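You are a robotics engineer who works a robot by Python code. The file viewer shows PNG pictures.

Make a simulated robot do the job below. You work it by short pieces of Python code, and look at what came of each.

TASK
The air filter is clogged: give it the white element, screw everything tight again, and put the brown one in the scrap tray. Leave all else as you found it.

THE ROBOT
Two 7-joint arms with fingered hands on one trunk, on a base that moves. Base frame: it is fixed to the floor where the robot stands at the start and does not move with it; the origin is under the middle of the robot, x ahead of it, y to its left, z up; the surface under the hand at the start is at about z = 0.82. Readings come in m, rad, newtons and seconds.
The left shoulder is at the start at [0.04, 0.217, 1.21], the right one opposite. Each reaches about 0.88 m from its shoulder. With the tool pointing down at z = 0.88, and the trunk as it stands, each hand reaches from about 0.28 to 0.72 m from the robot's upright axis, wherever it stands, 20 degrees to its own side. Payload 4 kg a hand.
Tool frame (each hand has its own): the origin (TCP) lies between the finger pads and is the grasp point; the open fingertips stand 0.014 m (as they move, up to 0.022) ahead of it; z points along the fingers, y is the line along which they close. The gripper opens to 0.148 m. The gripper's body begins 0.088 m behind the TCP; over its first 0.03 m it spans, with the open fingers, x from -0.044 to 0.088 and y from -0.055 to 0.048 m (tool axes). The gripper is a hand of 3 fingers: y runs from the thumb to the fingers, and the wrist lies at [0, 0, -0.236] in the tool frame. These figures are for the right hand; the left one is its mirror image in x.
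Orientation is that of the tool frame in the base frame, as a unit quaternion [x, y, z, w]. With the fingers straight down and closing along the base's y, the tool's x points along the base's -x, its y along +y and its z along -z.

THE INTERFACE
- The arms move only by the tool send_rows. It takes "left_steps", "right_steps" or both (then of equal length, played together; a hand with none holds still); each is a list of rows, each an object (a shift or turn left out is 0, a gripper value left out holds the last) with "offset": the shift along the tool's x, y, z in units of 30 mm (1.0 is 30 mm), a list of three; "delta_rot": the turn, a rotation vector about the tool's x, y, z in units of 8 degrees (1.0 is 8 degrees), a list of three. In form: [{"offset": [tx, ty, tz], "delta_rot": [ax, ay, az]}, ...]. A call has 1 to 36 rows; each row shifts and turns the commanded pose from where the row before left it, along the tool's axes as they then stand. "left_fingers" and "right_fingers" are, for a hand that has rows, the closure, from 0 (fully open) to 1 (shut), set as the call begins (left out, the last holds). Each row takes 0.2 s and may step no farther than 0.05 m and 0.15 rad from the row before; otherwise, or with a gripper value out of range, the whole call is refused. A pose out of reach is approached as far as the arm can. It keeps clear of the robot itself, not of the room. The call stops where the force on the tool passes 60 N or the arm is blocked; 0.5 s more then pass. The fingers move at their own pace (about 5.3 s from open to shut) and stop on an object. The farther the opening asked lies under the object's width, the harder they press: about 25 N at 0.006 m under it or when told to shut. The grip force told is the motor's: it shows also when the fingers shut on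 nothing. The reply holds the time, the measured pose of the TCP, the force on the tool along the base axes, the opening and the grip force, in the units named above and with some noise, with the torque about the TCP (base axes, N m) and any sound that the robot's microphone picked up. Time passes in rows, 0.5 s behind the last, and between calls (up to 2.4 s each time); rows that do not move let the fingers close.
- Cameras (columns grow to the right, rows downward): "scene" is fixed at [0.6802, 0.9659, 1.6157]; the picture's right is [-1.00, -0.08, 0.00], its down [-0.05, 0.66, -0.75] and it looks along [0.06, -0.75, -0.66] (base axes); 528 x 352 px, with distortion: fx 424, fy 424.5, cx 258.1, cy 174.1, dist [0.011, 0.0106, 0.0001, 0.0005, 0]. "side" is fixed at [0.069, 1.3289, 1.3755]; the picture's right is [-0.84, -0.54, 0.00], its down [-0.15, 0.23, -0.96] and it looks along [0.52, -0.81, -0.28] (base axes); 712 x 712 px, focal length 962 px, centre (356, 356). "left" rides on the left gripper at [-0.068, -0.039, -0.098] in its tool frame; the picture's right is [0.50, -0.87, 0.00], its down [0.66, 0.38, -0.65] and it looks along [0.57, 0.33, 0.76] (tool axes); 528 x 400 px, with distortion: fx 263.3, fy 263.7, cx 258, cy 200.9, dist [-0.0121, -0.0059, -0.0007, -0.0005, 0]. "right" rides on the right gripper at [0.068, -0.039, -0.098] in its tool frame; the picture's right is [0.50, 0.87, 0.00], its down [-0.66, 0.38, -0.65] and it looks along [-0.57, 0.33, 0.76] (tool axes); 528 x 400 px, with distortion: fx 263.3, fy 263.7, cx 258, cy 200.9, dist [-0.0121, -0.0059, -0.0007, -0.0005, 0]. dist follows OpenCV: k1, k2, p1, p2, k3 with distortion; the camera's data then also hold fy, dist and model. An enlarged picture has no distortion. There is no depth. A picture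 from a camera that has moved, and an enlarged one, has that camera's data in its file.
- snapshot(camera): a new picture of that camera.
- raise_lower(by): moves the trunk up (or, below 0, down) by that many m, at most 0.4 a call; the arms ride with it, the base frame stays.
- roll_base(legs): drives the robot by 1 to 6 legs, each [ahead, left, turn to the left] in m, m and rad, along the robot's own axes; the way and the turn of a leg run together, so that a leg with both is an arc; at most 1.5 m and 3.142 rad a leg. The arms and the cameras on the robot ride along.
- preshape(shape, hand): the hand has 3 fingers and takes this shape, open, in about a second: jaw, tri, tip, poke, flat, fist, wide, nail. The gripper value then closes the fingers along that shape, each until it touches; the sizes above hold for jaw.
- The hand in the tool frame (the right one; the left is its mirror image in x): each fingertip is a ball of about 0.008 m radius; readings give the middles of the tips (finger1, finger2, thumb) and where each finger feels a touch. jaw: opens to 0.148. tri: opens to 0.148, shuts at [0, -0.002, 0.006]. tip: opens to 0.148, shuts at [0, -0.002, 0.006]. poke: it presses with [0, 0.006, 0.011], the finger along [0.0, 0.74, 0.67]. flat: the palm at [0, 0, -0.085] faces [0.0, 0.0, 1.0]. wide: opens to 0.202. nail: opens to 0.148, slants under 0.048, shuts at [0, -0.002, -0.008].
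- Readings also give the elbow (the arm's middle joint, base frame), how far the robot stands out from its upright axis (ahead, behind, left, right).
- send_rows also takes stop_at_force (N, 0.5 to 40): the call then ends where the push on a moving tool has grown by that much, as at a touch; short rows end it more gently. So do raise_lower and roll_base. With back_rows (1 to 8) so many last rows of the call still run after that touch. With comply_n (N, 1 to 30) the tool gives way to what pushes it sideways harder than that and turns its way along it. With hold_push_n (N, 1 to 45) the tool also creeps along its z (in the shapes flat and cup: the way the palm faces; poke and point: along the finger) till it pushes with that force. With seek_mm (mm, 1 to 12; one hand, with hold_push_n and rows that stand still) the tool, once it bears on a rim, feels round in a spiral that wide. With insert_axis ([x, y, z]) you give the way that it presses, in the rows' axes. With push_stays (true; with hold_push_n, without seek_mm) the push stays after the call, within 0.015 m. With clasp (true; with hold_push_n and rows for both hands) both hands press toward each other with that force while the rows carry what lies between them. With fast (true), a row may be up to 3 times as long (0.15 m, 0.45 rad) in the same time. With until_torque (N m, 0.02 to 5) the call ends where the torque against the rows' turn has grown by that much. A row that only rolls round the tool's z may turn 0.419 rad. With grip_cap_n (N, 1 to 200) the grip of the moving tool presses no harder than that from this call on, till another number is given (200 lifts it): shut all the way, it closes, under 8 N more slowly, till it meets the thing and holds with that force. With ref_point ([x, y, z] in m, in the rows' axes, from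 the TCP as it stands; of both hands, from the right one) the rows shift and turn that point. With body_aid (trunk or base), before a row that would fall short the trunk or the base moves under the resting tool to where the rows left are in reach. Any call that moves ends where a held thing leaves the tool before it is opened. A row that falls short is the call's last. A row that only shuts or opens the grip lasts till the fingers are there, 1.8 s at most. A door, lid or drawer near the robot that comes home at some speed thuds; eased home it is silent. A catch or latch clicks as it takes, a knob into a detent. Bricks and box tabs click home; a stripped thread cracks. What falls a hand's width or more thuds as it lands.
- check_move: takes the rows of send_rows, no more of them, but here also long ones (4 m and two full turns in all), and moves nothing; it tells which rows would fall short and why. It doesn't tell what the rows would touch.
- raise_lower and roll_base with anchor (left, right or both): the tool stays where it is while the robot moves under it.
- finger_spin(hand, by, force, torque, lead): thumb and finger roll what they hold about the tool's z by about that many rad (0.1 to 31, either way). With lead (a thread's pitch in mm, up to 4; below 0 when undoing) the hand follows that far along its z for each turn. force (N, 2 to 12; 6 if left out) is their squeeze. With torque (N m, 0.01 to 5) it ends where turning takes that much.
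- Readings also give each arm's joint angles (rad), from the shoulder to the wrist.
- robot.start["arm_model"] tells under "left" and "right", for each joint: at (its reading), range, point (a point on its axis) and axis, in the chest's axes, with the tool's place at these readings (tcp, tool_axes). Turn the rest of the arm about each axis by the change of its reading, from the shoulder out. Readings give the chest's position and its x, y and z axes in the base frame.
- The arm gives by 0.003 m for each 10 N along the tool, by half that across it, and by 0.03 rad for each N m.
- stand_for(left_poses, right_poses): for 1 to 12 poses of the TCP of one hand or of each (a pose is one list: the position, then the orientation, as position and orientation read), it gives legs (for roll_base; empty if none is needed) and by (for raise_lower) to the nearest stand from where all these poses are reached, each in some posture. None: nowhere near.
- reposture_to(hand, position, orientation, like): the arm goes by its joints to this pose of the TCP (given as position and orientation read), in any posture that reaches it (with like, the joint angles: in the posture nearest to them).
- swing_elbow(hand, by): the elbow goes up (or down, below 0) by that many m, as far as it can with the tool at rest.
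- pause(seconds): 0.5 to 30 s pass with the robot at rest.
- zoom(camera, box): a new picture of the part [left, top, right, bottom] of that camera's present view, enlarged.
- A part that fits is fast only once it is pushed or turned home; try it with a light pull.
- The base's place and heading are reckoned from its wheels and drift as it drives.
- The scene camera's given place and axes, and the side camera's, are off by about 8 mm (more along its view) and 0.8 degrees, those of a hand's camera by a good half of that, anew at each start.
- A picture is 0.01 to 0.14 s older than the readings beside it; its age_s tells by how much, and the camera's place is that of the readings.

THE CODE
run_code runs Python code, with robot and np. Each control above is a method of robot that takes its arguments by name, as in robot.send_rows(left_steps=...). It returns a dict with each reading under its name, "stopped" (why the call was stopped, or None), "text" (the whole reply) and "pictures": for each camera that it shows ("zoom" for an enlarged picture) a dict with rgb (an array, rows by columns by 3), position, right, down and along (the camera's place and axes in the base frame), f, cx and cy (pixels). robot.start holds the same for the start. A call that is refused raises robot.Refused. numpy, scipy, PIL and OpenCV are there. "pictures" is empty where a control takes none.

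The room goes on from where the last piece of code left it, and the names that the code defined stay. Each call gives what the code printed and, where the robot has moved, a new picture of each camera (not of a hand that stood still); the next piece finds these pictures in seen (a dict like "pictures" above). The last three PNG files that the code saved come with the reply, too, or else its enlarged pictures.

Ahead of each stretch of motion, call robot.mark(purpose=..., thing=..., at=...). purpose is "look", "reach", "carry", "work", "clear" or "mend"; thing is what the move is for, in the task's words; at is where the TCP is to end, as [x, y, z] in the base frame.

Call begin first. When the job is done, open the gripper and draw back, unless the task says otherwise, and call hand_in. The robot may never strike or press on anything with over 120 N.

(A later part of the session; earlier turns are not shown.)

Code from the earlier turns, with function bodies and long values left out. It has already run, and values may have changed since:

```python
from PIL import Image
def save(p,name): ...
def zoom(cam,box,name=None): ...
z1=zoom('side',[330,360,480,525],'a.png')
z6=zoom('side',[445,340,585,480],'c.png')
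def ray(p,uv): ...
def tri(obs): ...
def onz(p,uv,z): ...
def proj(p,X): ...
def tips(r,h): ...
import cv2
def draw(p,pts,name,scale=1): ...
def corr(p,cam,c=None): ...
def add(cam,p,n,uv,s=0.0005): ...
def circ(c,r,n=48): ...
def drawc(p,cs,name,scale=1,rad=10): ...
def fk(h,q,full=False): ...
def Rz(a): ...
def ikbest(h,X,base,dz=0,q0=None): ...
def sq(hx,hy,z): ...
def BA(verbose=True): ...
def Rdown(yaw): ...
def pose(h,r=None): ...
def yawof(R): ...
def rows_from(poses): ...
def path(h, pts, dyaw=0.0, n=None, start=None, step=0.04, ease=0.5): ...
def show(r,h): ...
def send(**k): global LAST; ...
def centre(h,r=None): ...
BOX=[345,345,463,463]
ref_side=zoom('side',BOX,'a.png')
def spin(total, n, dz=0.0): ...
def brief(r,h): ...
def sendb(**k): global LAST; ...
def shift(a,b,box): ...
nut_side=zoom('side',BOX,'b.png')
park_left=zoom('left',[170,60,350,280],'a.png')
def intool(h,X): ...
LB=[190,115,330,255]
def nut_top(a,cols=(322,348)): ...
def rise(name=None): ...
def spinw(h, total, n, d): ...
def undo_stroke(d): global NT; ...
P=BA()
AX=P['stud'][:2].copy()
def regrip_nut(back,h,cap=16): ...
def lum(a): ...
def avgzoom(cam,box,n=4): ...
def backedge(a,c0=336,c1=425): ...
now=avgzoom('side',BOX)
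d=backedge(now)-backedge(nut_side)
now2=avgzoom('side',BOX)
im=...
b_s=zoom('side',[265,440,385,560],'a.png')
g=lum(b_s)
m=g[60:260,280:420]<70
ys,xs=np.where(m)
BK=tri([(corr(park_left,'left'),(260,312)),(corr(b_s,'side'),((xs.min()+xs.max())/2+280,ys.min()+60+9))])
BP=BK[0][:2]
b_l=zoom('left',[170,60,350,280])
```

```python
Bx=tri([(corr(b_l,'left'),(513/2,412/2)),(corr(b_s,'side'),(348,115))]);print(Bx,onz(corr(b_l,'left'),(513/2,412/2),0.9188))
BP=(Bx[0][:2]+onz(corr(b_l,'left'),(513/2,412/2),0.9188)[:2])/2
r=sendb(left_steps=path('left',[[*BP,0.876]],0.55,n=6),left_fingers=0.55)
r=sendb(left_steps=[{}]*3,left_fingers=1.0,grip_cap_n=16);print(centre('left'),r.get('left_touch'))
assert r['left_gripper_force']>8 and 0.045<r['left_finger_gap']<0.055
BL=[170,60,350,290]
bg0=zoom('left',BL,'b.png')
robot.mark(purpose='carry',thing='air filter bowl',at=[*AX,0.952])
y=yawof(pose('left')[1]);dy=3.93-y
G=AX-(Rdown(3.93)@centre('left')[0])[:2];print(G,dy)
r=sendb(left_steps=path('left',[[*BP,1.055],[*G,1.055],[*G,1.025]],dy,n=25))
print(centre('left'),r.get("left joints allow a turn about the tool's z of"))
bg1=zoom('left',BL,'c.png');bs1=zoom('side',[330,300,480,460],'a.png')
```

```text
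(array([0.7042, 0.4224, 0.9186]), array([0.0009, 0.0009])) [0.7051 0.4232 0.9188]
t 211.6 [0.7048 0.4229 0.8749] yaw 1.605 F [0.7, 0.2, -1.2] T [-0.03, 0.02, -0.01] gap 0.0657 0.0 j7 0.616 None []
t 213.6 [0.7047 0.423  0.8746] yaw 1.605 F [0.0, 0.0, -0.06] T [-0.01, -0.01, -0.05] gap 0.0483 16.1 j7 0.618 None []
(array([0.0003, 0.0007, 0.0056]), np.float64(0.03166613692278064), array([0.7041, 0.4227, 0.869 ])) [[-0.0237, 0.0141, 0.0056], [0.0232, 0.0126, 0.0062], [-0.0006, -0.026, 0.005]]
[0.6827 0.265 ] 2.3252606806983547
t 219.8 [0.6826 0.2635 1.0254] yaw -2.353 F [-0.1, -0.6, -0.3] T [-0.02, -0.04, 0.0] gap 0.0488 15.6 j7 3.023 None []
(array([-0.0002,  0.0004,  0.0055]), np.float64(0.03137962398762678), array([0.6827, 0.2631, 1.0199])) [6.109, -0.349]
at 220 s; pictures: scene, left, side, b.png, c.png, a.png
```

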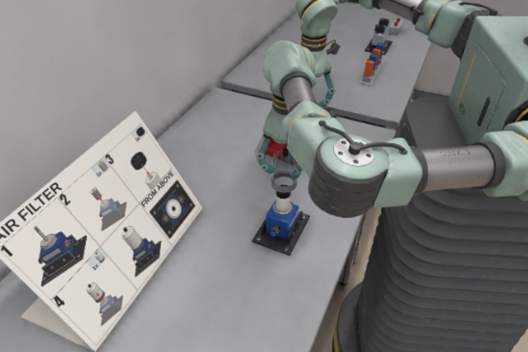

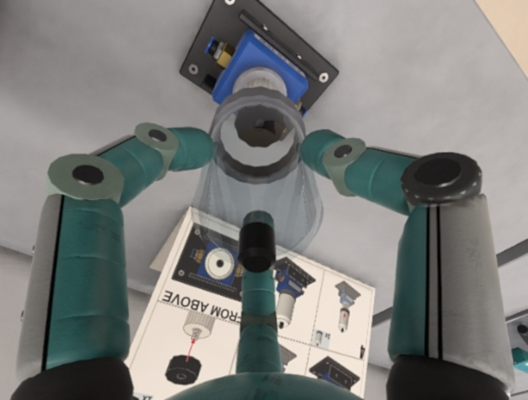

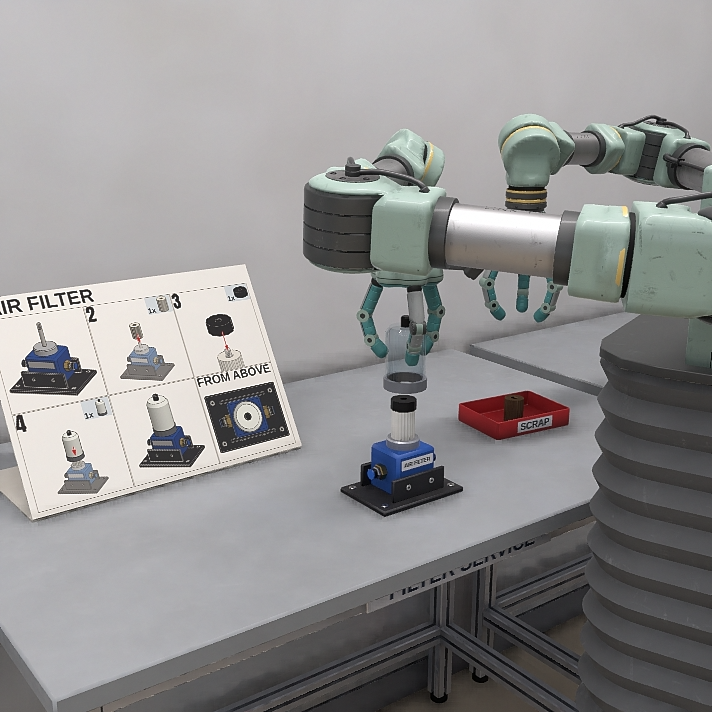

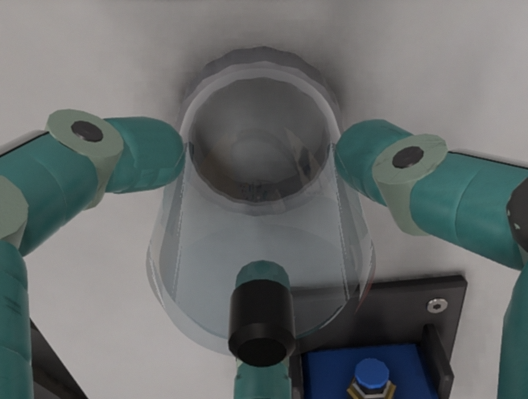

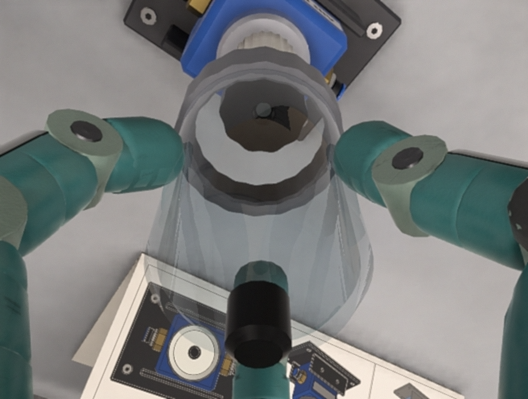

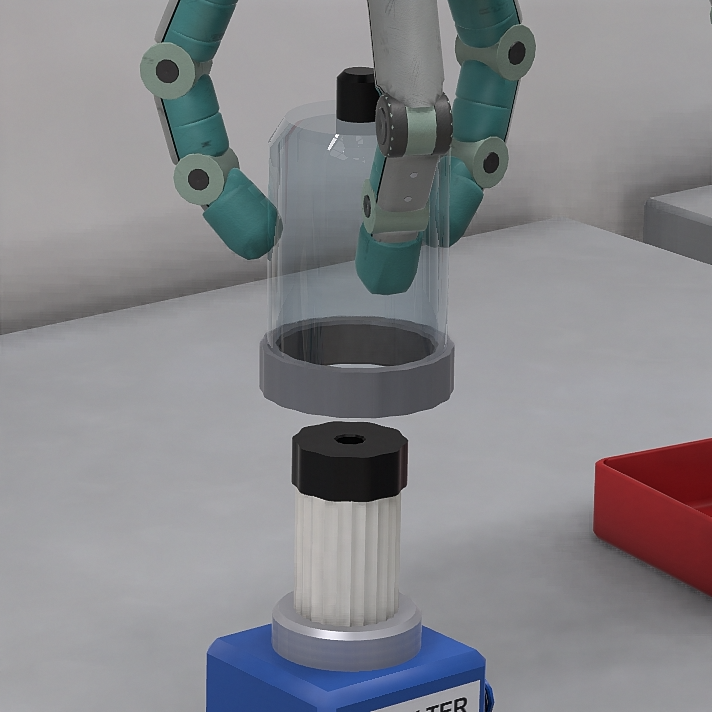

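```python
r=sendb(left_steps=spinw('left',0,2,[0.0011,0.0016,-0.010])+spinw('left',0,5,[0,0,-0.046])+spinw('left',0,2,[0,0,-0.008]))
print(centre('left'),r.get("left joints allow a turn about the tool's z of"))
bl2=zoom('left',[185,50,335,200]);bs2=zoom('side',BOX);br2=zoom('right',[295,225,395,325])
sh=shift(ref_side,bs2,(318,172,365,225));print(sh)
up=-sh[0][1]*0.2314/1000
zs=0.8917+up
cs=[circ([*AX,zs],0.029),circ([*AX,zs+0.012],0.029),circ([*AX,0.9015],0.0227),[[*AX,0.9884+up],P['s1'],P['s2'],P['s3'],P['s4'],P['nut']]]
drawc(corr(bs2,'side'),cs,'a.png',1.5,14);drawc(corr(bl2,'left'),cs,'b.png',2,18);drawc(corr(br2,'right'),cs,'c.png',2,18)
```

```text
t 222.2 [0.6818 0.2657 0.9614] yaw -2.353 F [0.0, 0.0, -1.1] T [-0.02, -0.03, -0.01] gap 0.0488 15.6 j7 3.026 None []
(array([-0.0002,  0.0004,  0.0055]), np.float64(0.03137962398762678), array([0.6819, 0.2653, 0.9559])) [6.283, -0.349]
(array([  4.3702, -79.1689]), np.float32(0.98937136))
at 222 s; pictures: scene, left, side, a.png, b.png, c.png
```

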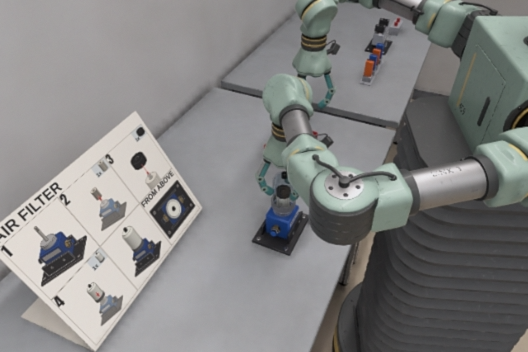

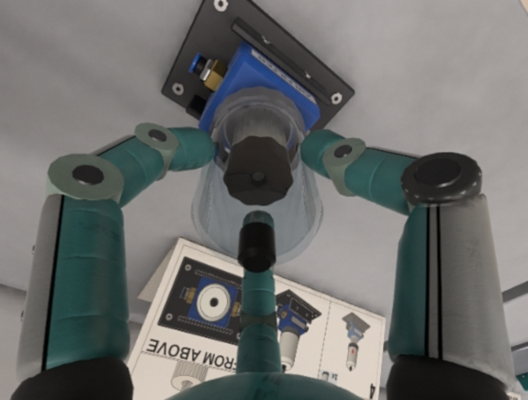

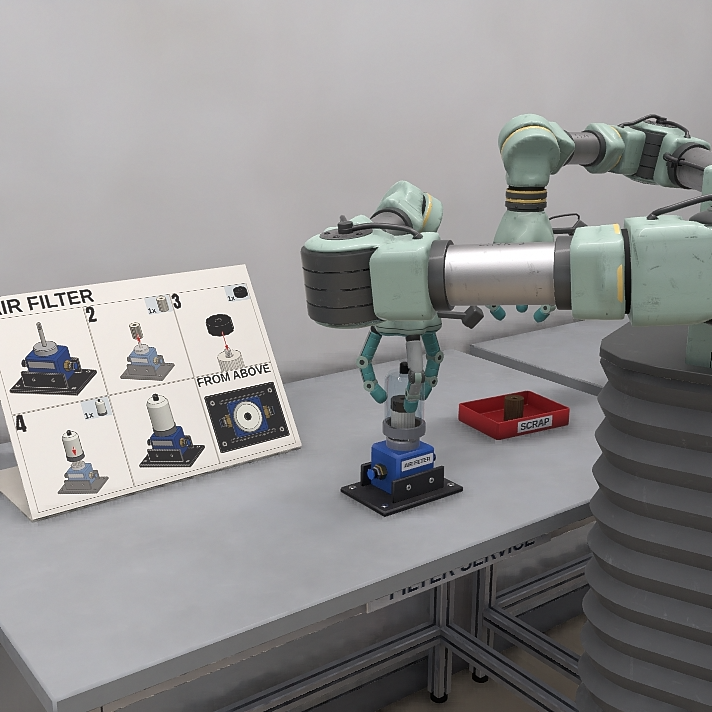

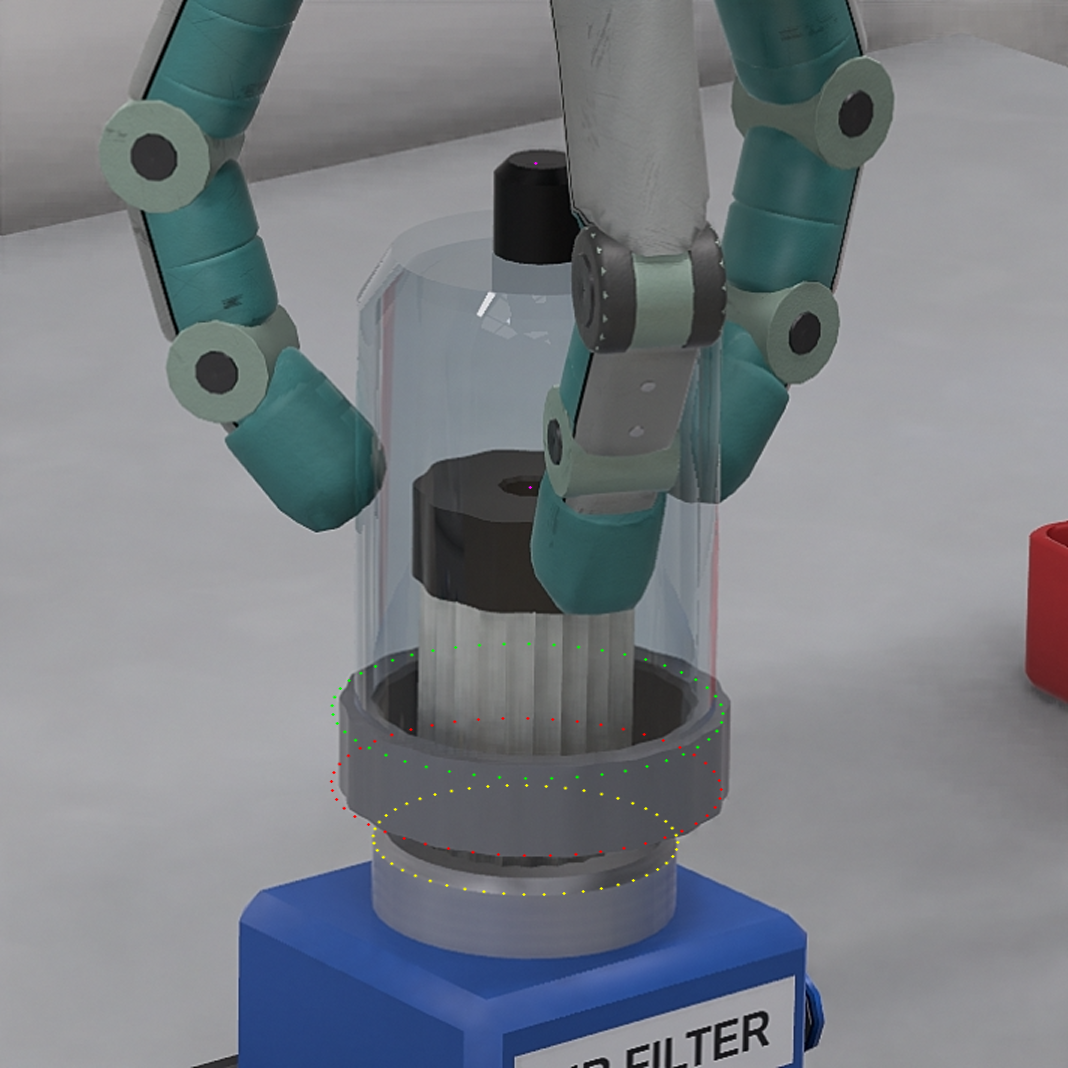

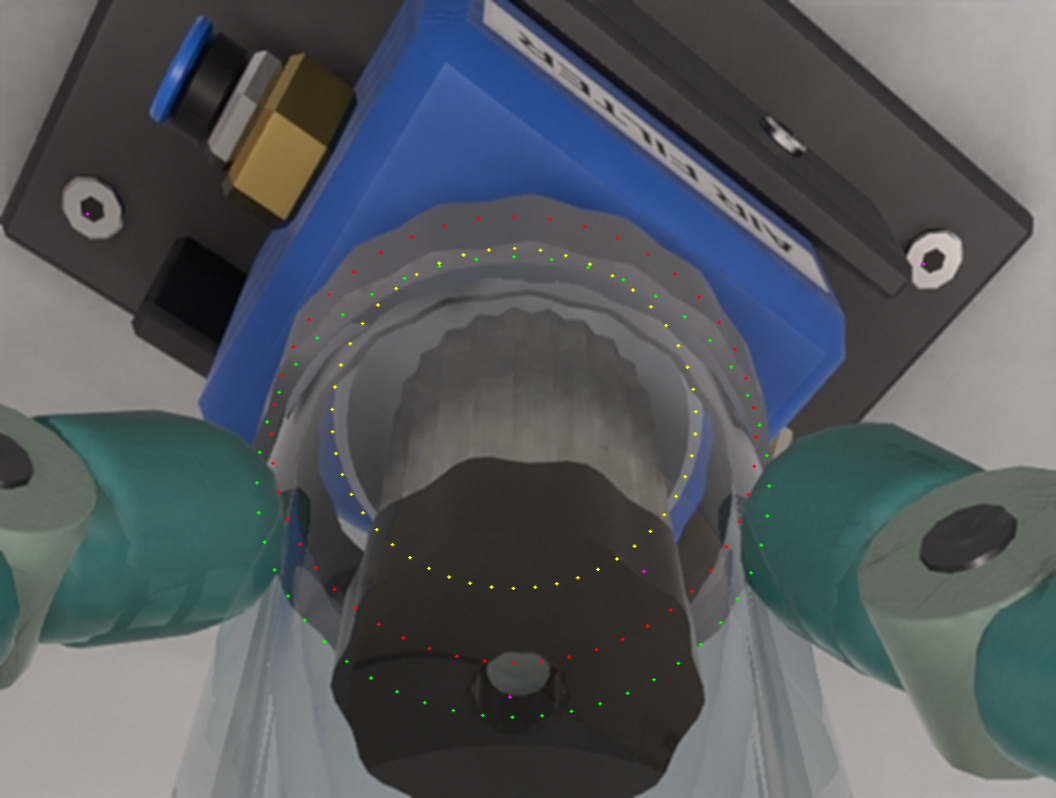

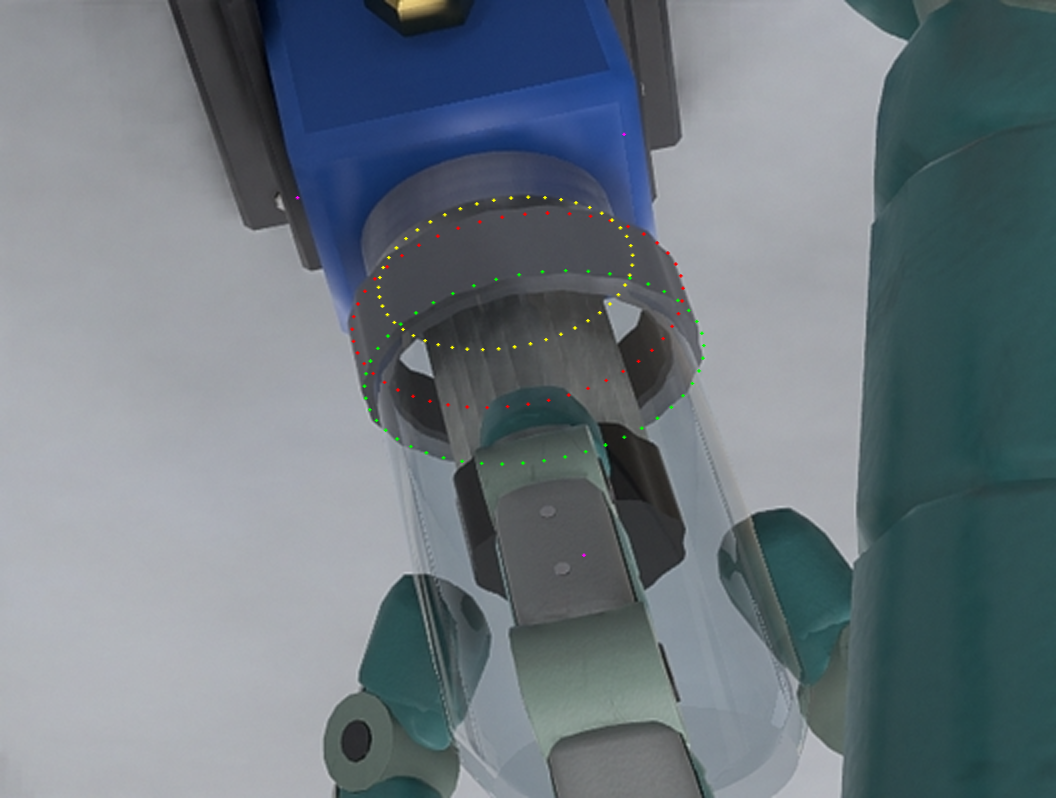

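```python
r=sendb(left_steps=spinw('left',0,2,[0.0011,0.0006,-0.003])+spinw('left',0,8,[0,0,-0.0125]),stop_at_force=3.5)
def bowl_up(name=None):
    a=zoom('side',BOX,name);sh=shift(ref_side,a,(318,172,365,225));return -sh[0][1]*0.2314,sh
print(bowl_up('a.png'),centre('left'),r.get("left joints allow a turn about the tool's z of"));zoom('left',BL,'b.png');
```

```text
t 224.7 [0.6834 0.2645 0.9495] yaw -2.351 F [0.0, -0.2, 2.0] T [-0.08, -0.01, 0.03] gap 0.0492 16.5 j7 3.028 stopped in row 10 (left hand): the force on the tool changed by as much as was asked; the commanded pose now lies on the row's line, as far along as the tool got ["stopped in row 10 (left hand): the force on the tool changed by as much as was asked; the commanded pose now lies on the row's line, as far along as the tool got"]
(np.float64(5.995480341100692), (array([  0.2322, -25.9096]), np.float32(0.9962981))) (array([-0.0005,  0.0008,  0.0049]), np.float64(0.031828119315595906), array([0.6836, 0.2635, 0.9446])) [6.283, -0.349]
at 225 s; pictures: scene, left, side, a.png, b.png
```

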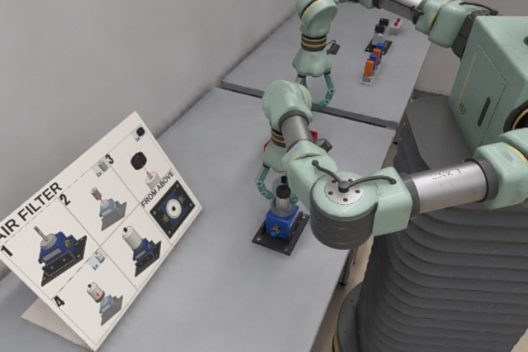

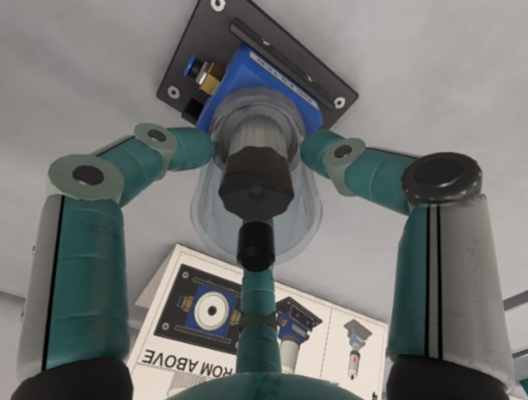

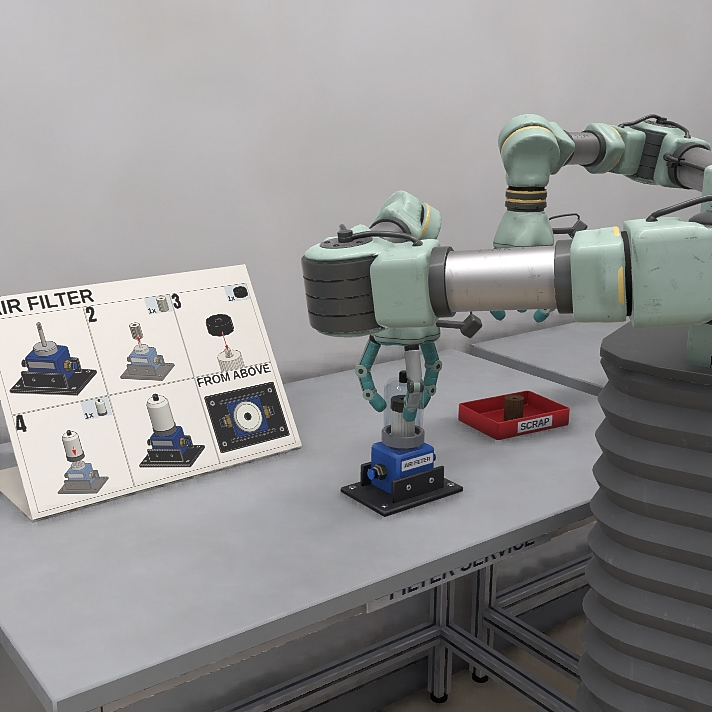

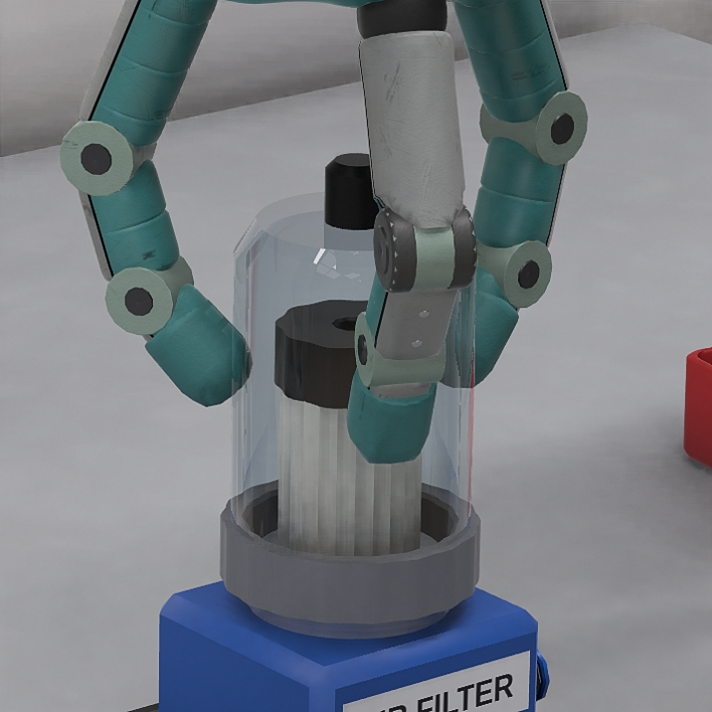

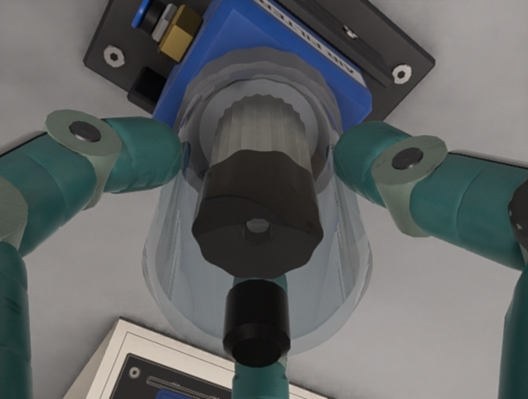

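```python
robot.mark(purpose='work',thing='air filter bowl (screw tight)',at=[*AX,0.945])
r=sendb(left_steps=spin(0.3,2,0.0005)+spin(5.55,14,0.0018),hold_push_n=4,until_torque=0.25)
print(bowl_up('a.png'),centre('left'))
```

```text
t 229.2 [0.6841 0.2661 0.9472] yaw -1.922 F [-1.0, -0.8, 3.6] T [-0.07, -0.03, 0.04] gap 0.05 16.0 j7 -2.56 None []
(np.float64(4.1314660500675435), (array([  0.198 , -17.8542]), np.float32(0.9966294))) (array([-0.0001,  0.0005,  0.0051]), np.float64(0.03154718068254627), array([0.6846, 0.2659, 0.9421]))
at 229 s; pictures: scene, left, side, a.png
```

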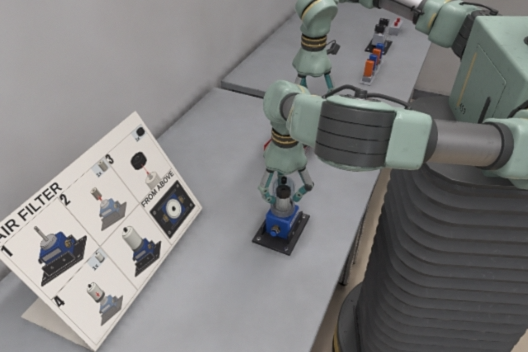

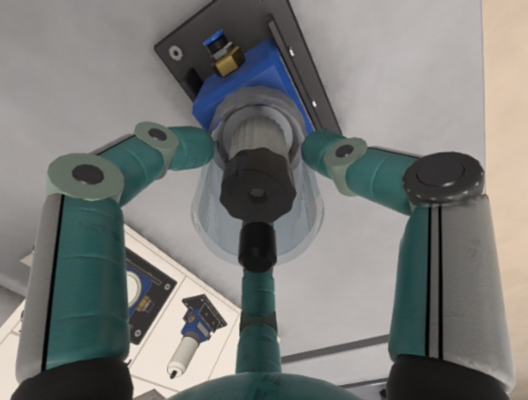

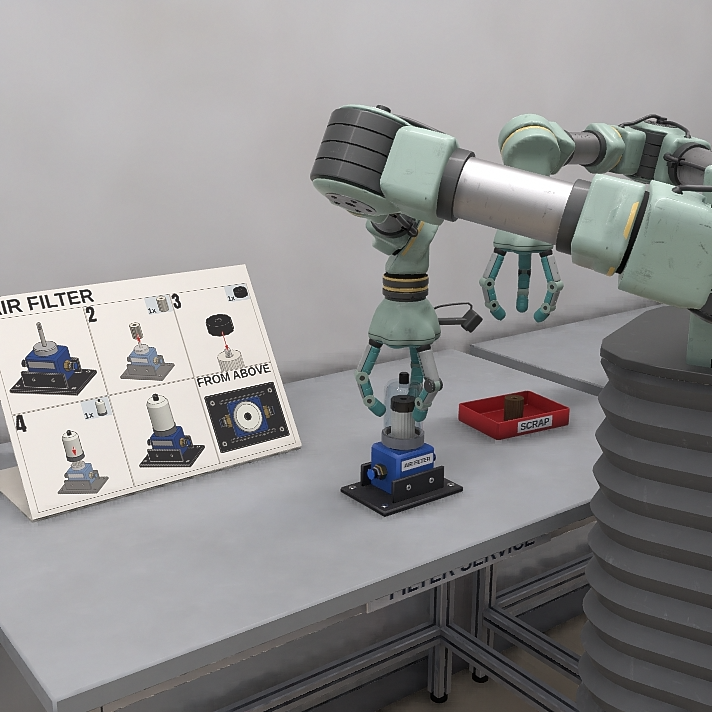

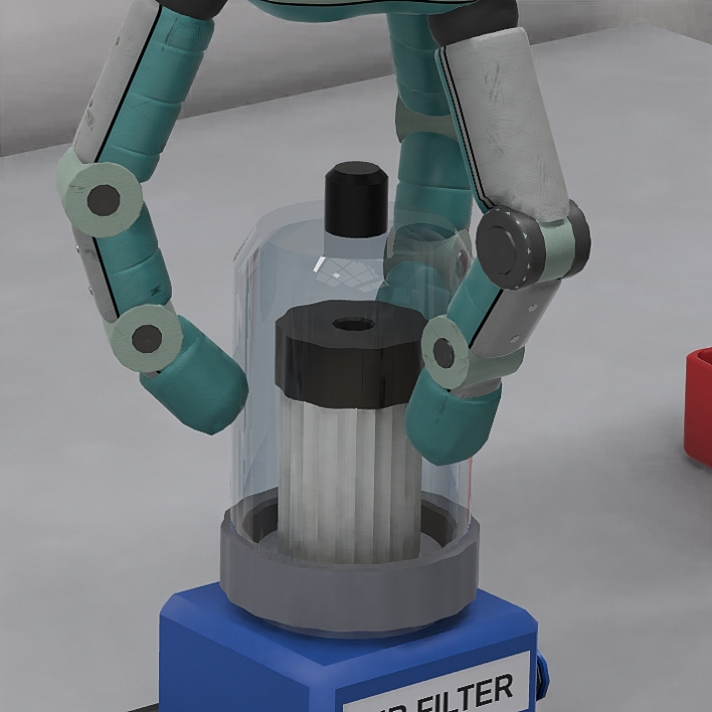

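```python
def regrip_bowl(back,cap=16):
    r=sendb(left_steps=[{}],left_fingers=0.57)
    assert r['left_finger_gap']>0.058
    d=np.array([*AX,0.0])-pose('left')[0];d[:2]*=0.5;d[2]=0.0005
    r=sendb(left_steps=spinw('left',-back,int(np.ceil(back/0.418)),d))
    r=sendb(left_steps=[{}]*3,left_fingers=1.0,grip_cap_n=cap);print(centre('left'))
    assert r['left_gripper_force']>8
for k in range(2):
    regrip_bowl(5.85)
    r=sendb(left_steps=spin(5.85,14,0.0021),until_torque=0.3)
    hb=bowl_up('a.png');print(hb)
    assert not r['stopped']
regrip_bowl(2.5,cap=200)
r=sendb(left_steps=spin(0.7,3,0.0004)+spin(1.1,16,0.0004),until_torque=0.42)
print(bowl_up('a.png'));zoom('left',BL,'b.png');
```

```text
t 231.2 [0.6842 0.2663 0.9469] yaw -1.921 F [-0.29, -0.27, 0.65] T [0.0, 0.02, 0.02] gap 0.0633 0.0 j7 -2.557 None []
t 234.7 [0.6835 0.2652 0.9463] yaw -2.349 F [-0.1, -0.1, 0.3] T [-0.03, 0.0, 0.0] gap 0.0633 0.0 j7 3.026 None []
t 236.9 [0.6835 0.265  0.9459] yaw -2.351 F [-0.68, 0.31, 0.19] T [0.02, 0.03, -0.01] gap 0.0491 15.9 j7 3.025 None []
(array([-0.0006,  0.0008,  0.0049]), np.float64(0.03145464337277178), array([0.6836, 0.2641, 0.941 ]))
t 240.4 [0.6823 0.2645 0.9441] yaw -1.916 F [-3.6, 1.4, 0.1] T [-0.06, 0.01, 0.05] gap 0.0481 16.4 j7 -2.552 None []
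(np.float64(2.298853322303295), (array([ 0.1031, -9.9345]), np.float32(0.99761665)))
t 242.2 [0.6834 0.264  0.9445] yaw -1.916 F [-0.88, 0.51, -1.27] T [0.04, -0.02, 0.03] gap 0.063 0.1 j7 -2.557 None []
t 245.7 [0.6833 0.2655 0.944 ] yaw -2.351 F [0.0, -0.1, 0.5] T [0.04, -0.02, 0.0] gap 0.063 0.1 j7 3.03 None []
t 247.2 [0.6841 0.2669 0.9436] yaw -2.351 F [-0.3, -0.03, 0.19] T [-0.03, -0.01, 0.02] gap 0.0493 15.9 j7 3.03 None []
(array([0.0005, 0.0008, 0.0051]), np.float64(0.03174043010752688), array([0.685 , 0.2667, 0.9385]))
t 250.7 [0.6842 0.2656 0.9418] yaw -1.919 F [-3.4, 1.4, -0.2] T [-0.01, 0.04, 0.06] gap 0.0487 16.1 j7 -2.552 None []
(np.float64(0.4421675616011023), (array([-0.0461, -1.9108]), np.float32(0.997094)))
t 252.1 [0.6843 0.2649 0.9439] yaw -1.916 F [-0.86, 0.43, -1.39] T [-0.03, 0.01, -0.03] gap 0.0638 0.0 j7 -2.552 None []
t 254.1 [0.6822 0.2645 0.9441] yaw 0.587 F [-0.4, 0.4, 0.5] T [0.01, -0.01, 0.0] gap 0.064 0.0 j7 -0.086 None []
t 256.1 [0.6816 0.2653 0.9428] yaw 0.582 F [0.17, -0.51, 0.2] T [-0.02, 0.0, -0.05] gap 0.05 24.9 j7 -0.086 None []
(array([-0.0003, -0.0009,  0.005 ]), np.float64(0.0313768423974272), array([0.6824, 0.2647, 0.9378]))
t 260.7 [0.6821 0.2657 0.9427] yaw -0.784 F [2.0, -0.5, 0.2] T [-0.02, -0.07, 0.4] gap 0.0494 25.3 j7 -1.422 stopped in row 15 (left hand): the torque grew by the amount asked; the commanded pose is now the measured one ['stopped in row 15 (left hand): the torque grew by the amount asked; the commanded pose is now the measured one']
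(np.float64(-95.23141944923401), (array([-165.4479,  411.5446]), np.float32(0.89600474)))
at 261 s; pictures: scene, left, side, a.png, b.png
```

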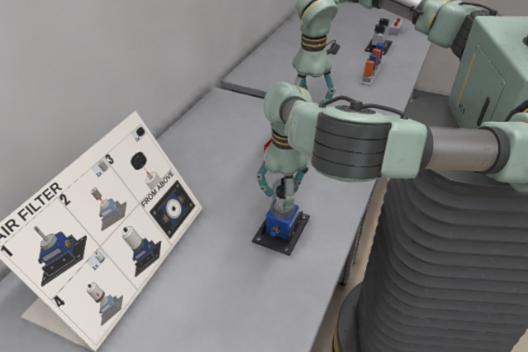

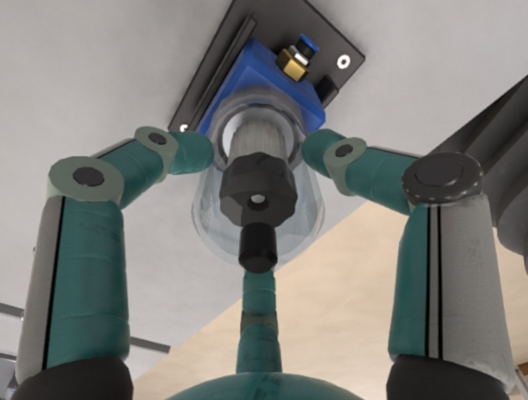

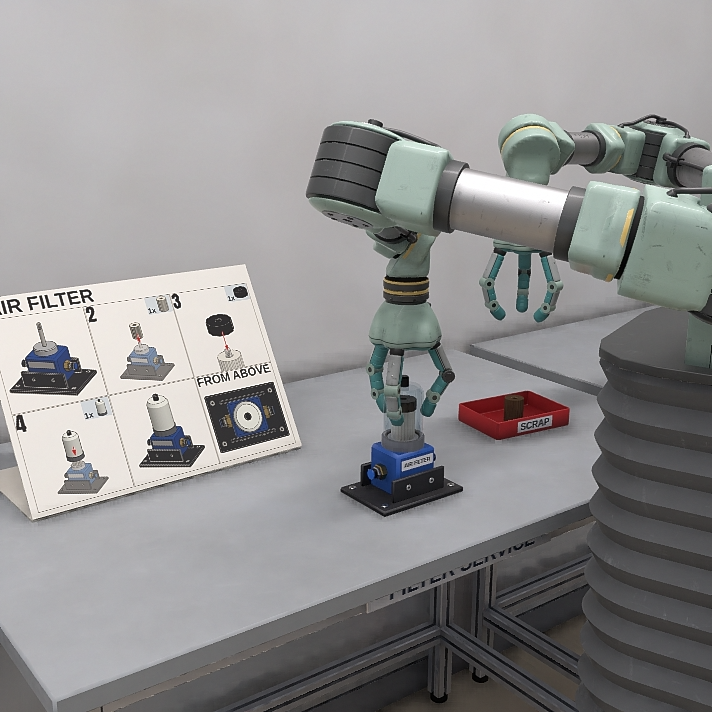

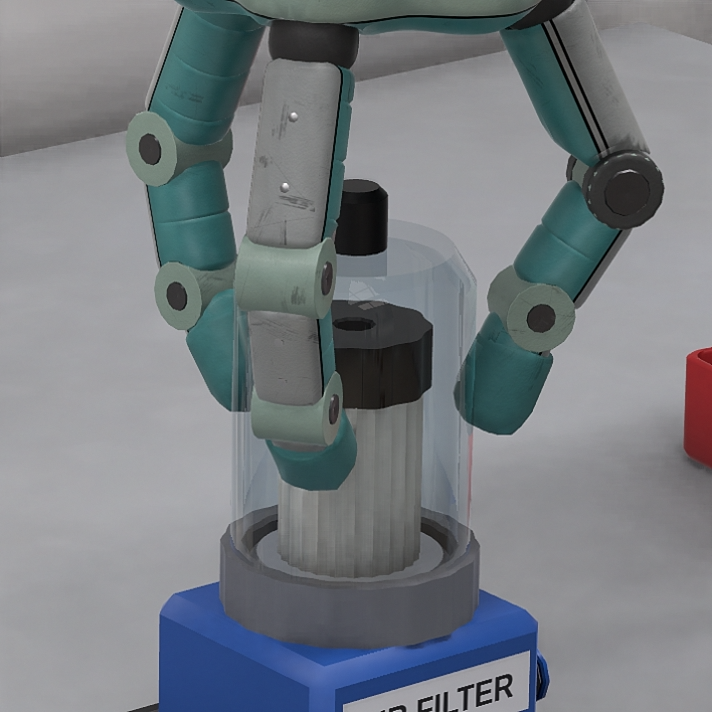

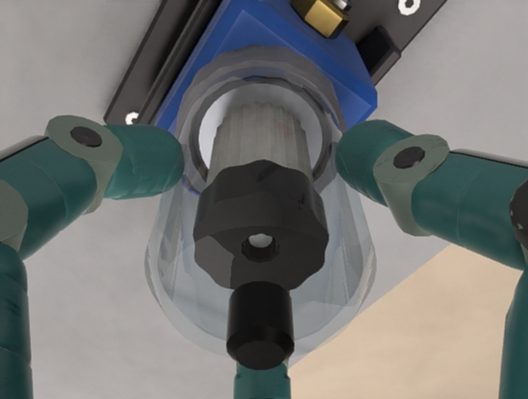

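```python
def lshift(a,b,box,m=8):
    x0,y0,x1,y1=box
    A={'rgb':np.asarray(a['rgb'])[y0-m:y1+m,x0-m:x1+m]};Bq={'rgb':np.asarray(b['rgb'])[y0-m:y1+m,x0-m:x1+m]}
    return shift(A,Bq,(m,m,m+x1-x0,m+y1-y0))
t1=avgzoom('side',BOX)
print(lshift(ref_side,t1,(215,590,485,660)),lshift(ref_side,t1,(348,172,392,262)))
r=sendb(left_steps=spin(0.1,3),until_torque=0.15)
t2=avgzoom('side',BOX)
print(lshift(ref_side,t2,(215,590,485,660)),lshift(ref_side,t2,(348,172,392,262)))
im=np.vstack([cv2.resize(np.clip((np.asarray(q['rgb'])[550:660,205:495].astype(float)-60)*4,0,255).astype('uint8'),None,fx=3,fy=3,interpolation=cv2.INTER_CUBIC) for q in(ref_side,t1,t2)])
Image.fromarray(im).save('a.png')
```

```text
(array([ 0.0068, -0.3851]), np.float32(0.8263598)) (array([0.0799, 0.0208]), np.float32(0.9968968))
t 261.6 [0.6821 0.2657 0.9424] yaw -0.795 F [0.3, 0.5, 0.2] T [-0.01, -0.04, 0.61] gap 0.0495 25.6 j7 -1.435 stopped in row 3 (left hand): the torque grew by the amount asked; the commanded pose is now the measured one ['stopped in row 3 (left hand): the torque grew by the amount asked; the commanded pose is now the measured one']
(array([-0.0376, -0.3305]), np.float32(0.83852243)) (array([0.0235, 0.0395]), np.float32(0.9972154))
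at 262 s; pictures: scene, side, a.png
```

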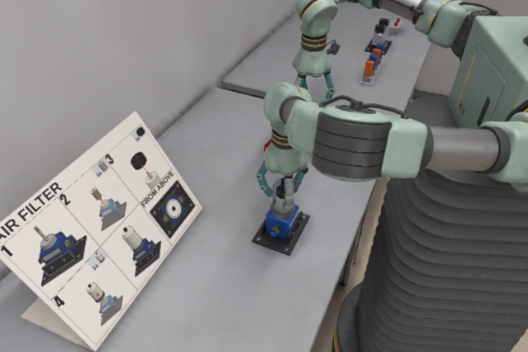

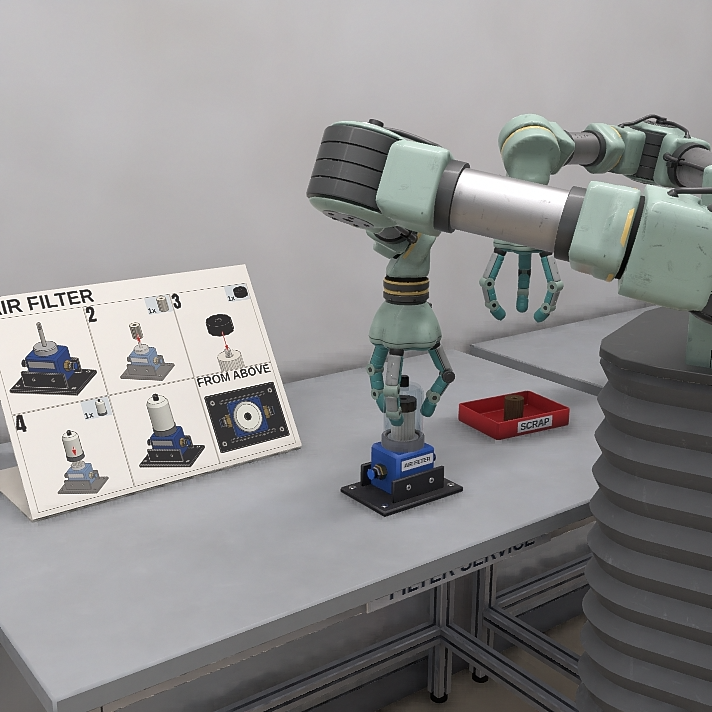

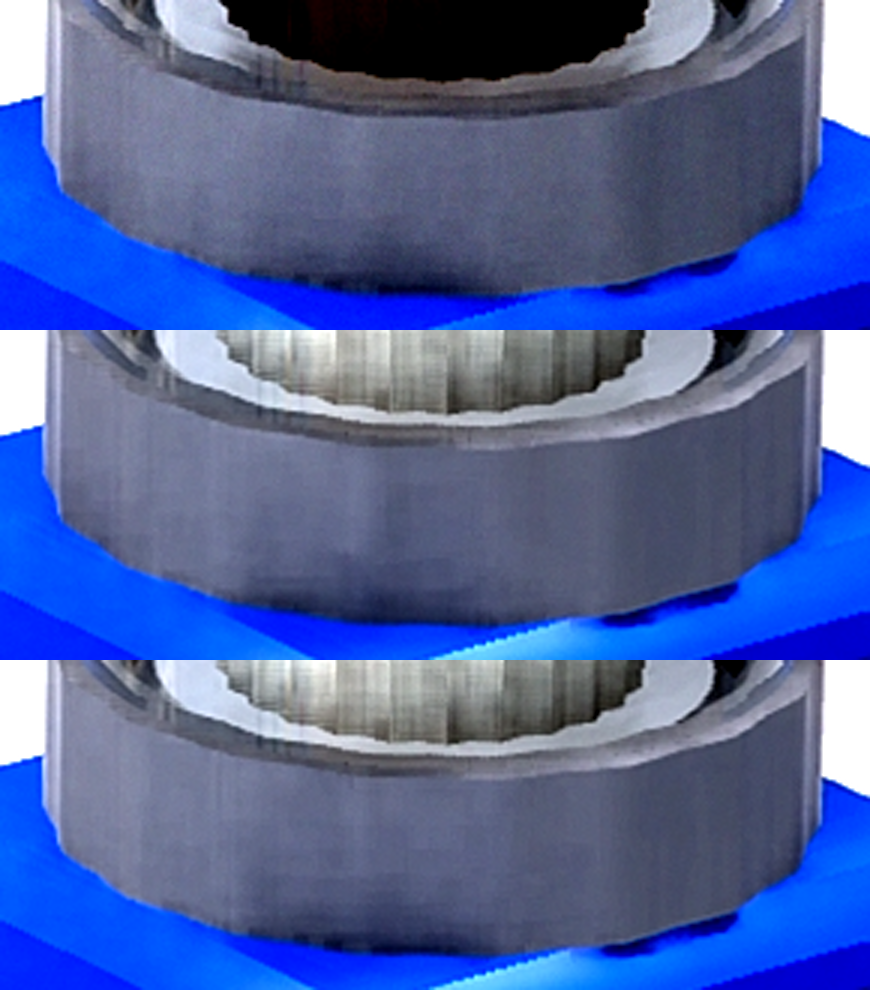

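```python
END=[0.60,0.42,1.13]
robot.mark(purpose='clear',thing='air filter bowl',at=END)
r=sendb(left_steps=[{}],left_fingers=0.53)
assert r['left_finger_gap']>0.06
r=sendb(left_steps=path('left',[[*AX,1.07],END],0,n=14),left_fingers=0.0,right_steps=[{}]*14,right_fingers=0.0)
f1=zoom('side',[330,360,480,525],'a.png');f2=zoom('side',[445,340,585,480],'b.png');f3=zoom('scene',[235,95,345,260],'c.png')
print('knob',lshift(z1,f1,(322,58,382,122)),'nut hole',lshift(z1,f1,(330,157,370,178)),'plate',lshift(z1,f1,(230,600,320,690)),'tray',lshift(z6,f2,(230,410,560,520)))
e=avgzoom('side',BOX);print('nut',lshift(ref_side,e,(328,312,380,338)))
```

```text
t 262.8 [0.6821 0.2658 0.9437] yaw -0.807 F [-0.08, -0.11, 0.16] T [0.03, 0.0, -0.01] gap 0.0691 0.0 j7 -1.45 None []
t 267.0 [0.5982 0.4209 1.1273] yaw -0.808 F [0.1, 1.3, -0.4] T [0.03, 0.01, 0.0] gap 0.1471 0.0 j7 -1.785 None []
t 267.0 [0.6312 0.0091 1.0368] yaw 0.356 F [-0.4, 0.3, 0.1] T [0.0, 0.0, 0.01] gap 0.146 0.2 j7 1.864 None []
knob (array([-0.0061, -0.0116]), np.float32(0.9986365)) nut hole (array([0.0434, 0.0281]), np.float32(0.9822606)) plate (array([-0.0171,  0.0248]), np.float32(0.99750674)) tray (array([-0.09  ,  0.0023]), np.float32(0.9890924))
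nut (array([0.0304, 0.0685]), np.float32(0.98017484))
at 267 s; pictures: scene, right, left, side, a.png, b.png, c.png
```

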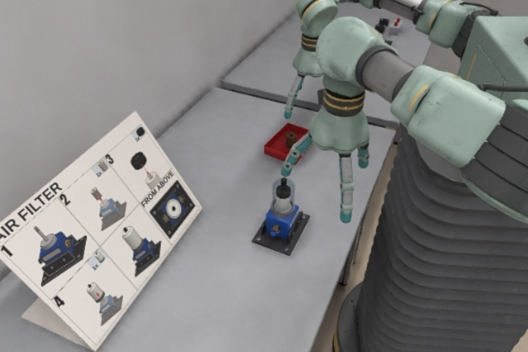

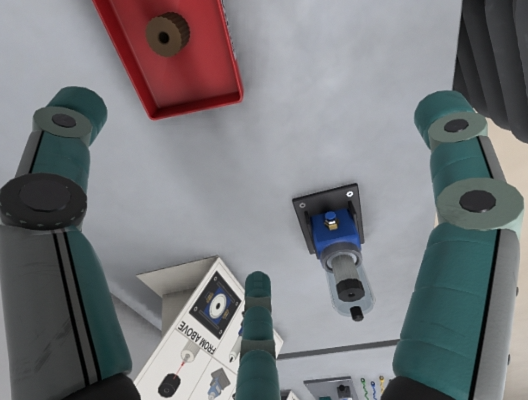

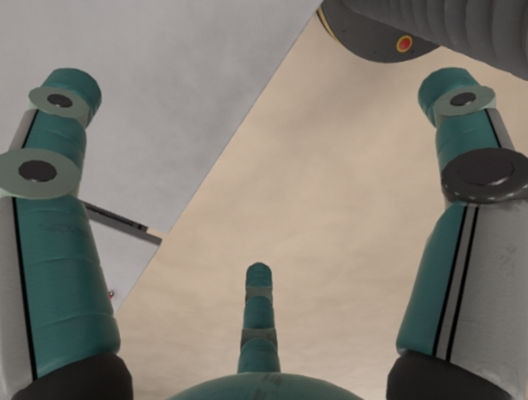

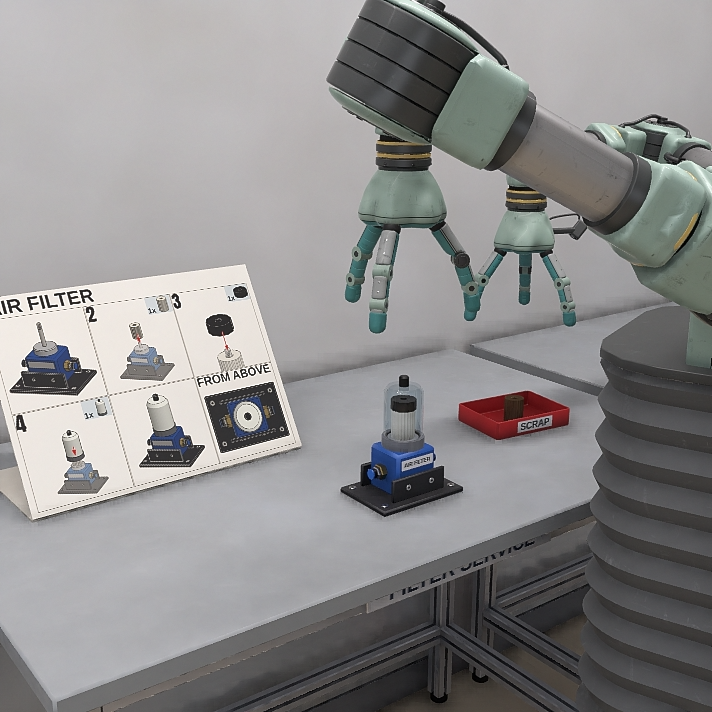

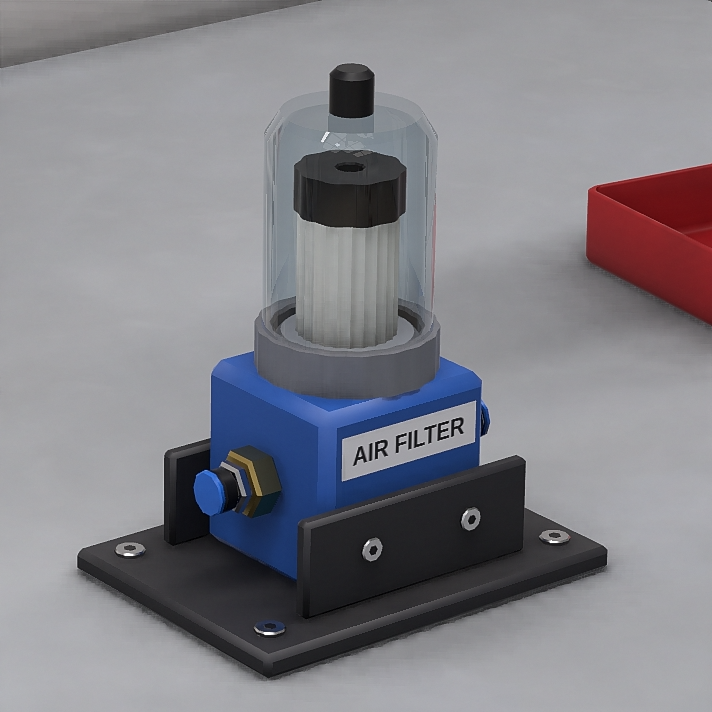

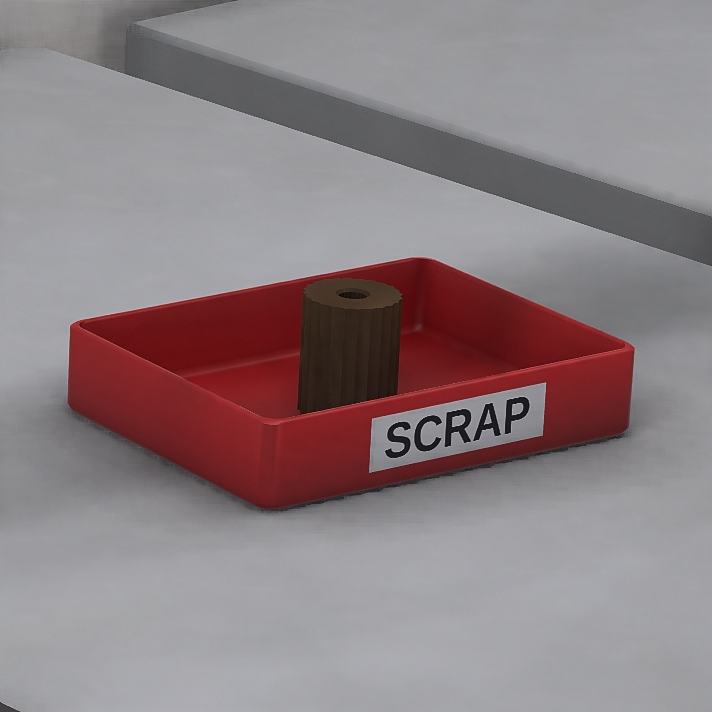

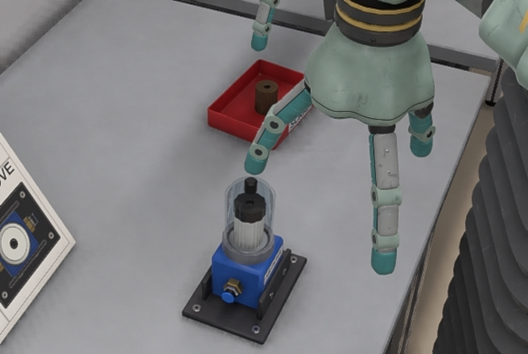

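Request:
hand_in()

```text
Handed in.
```

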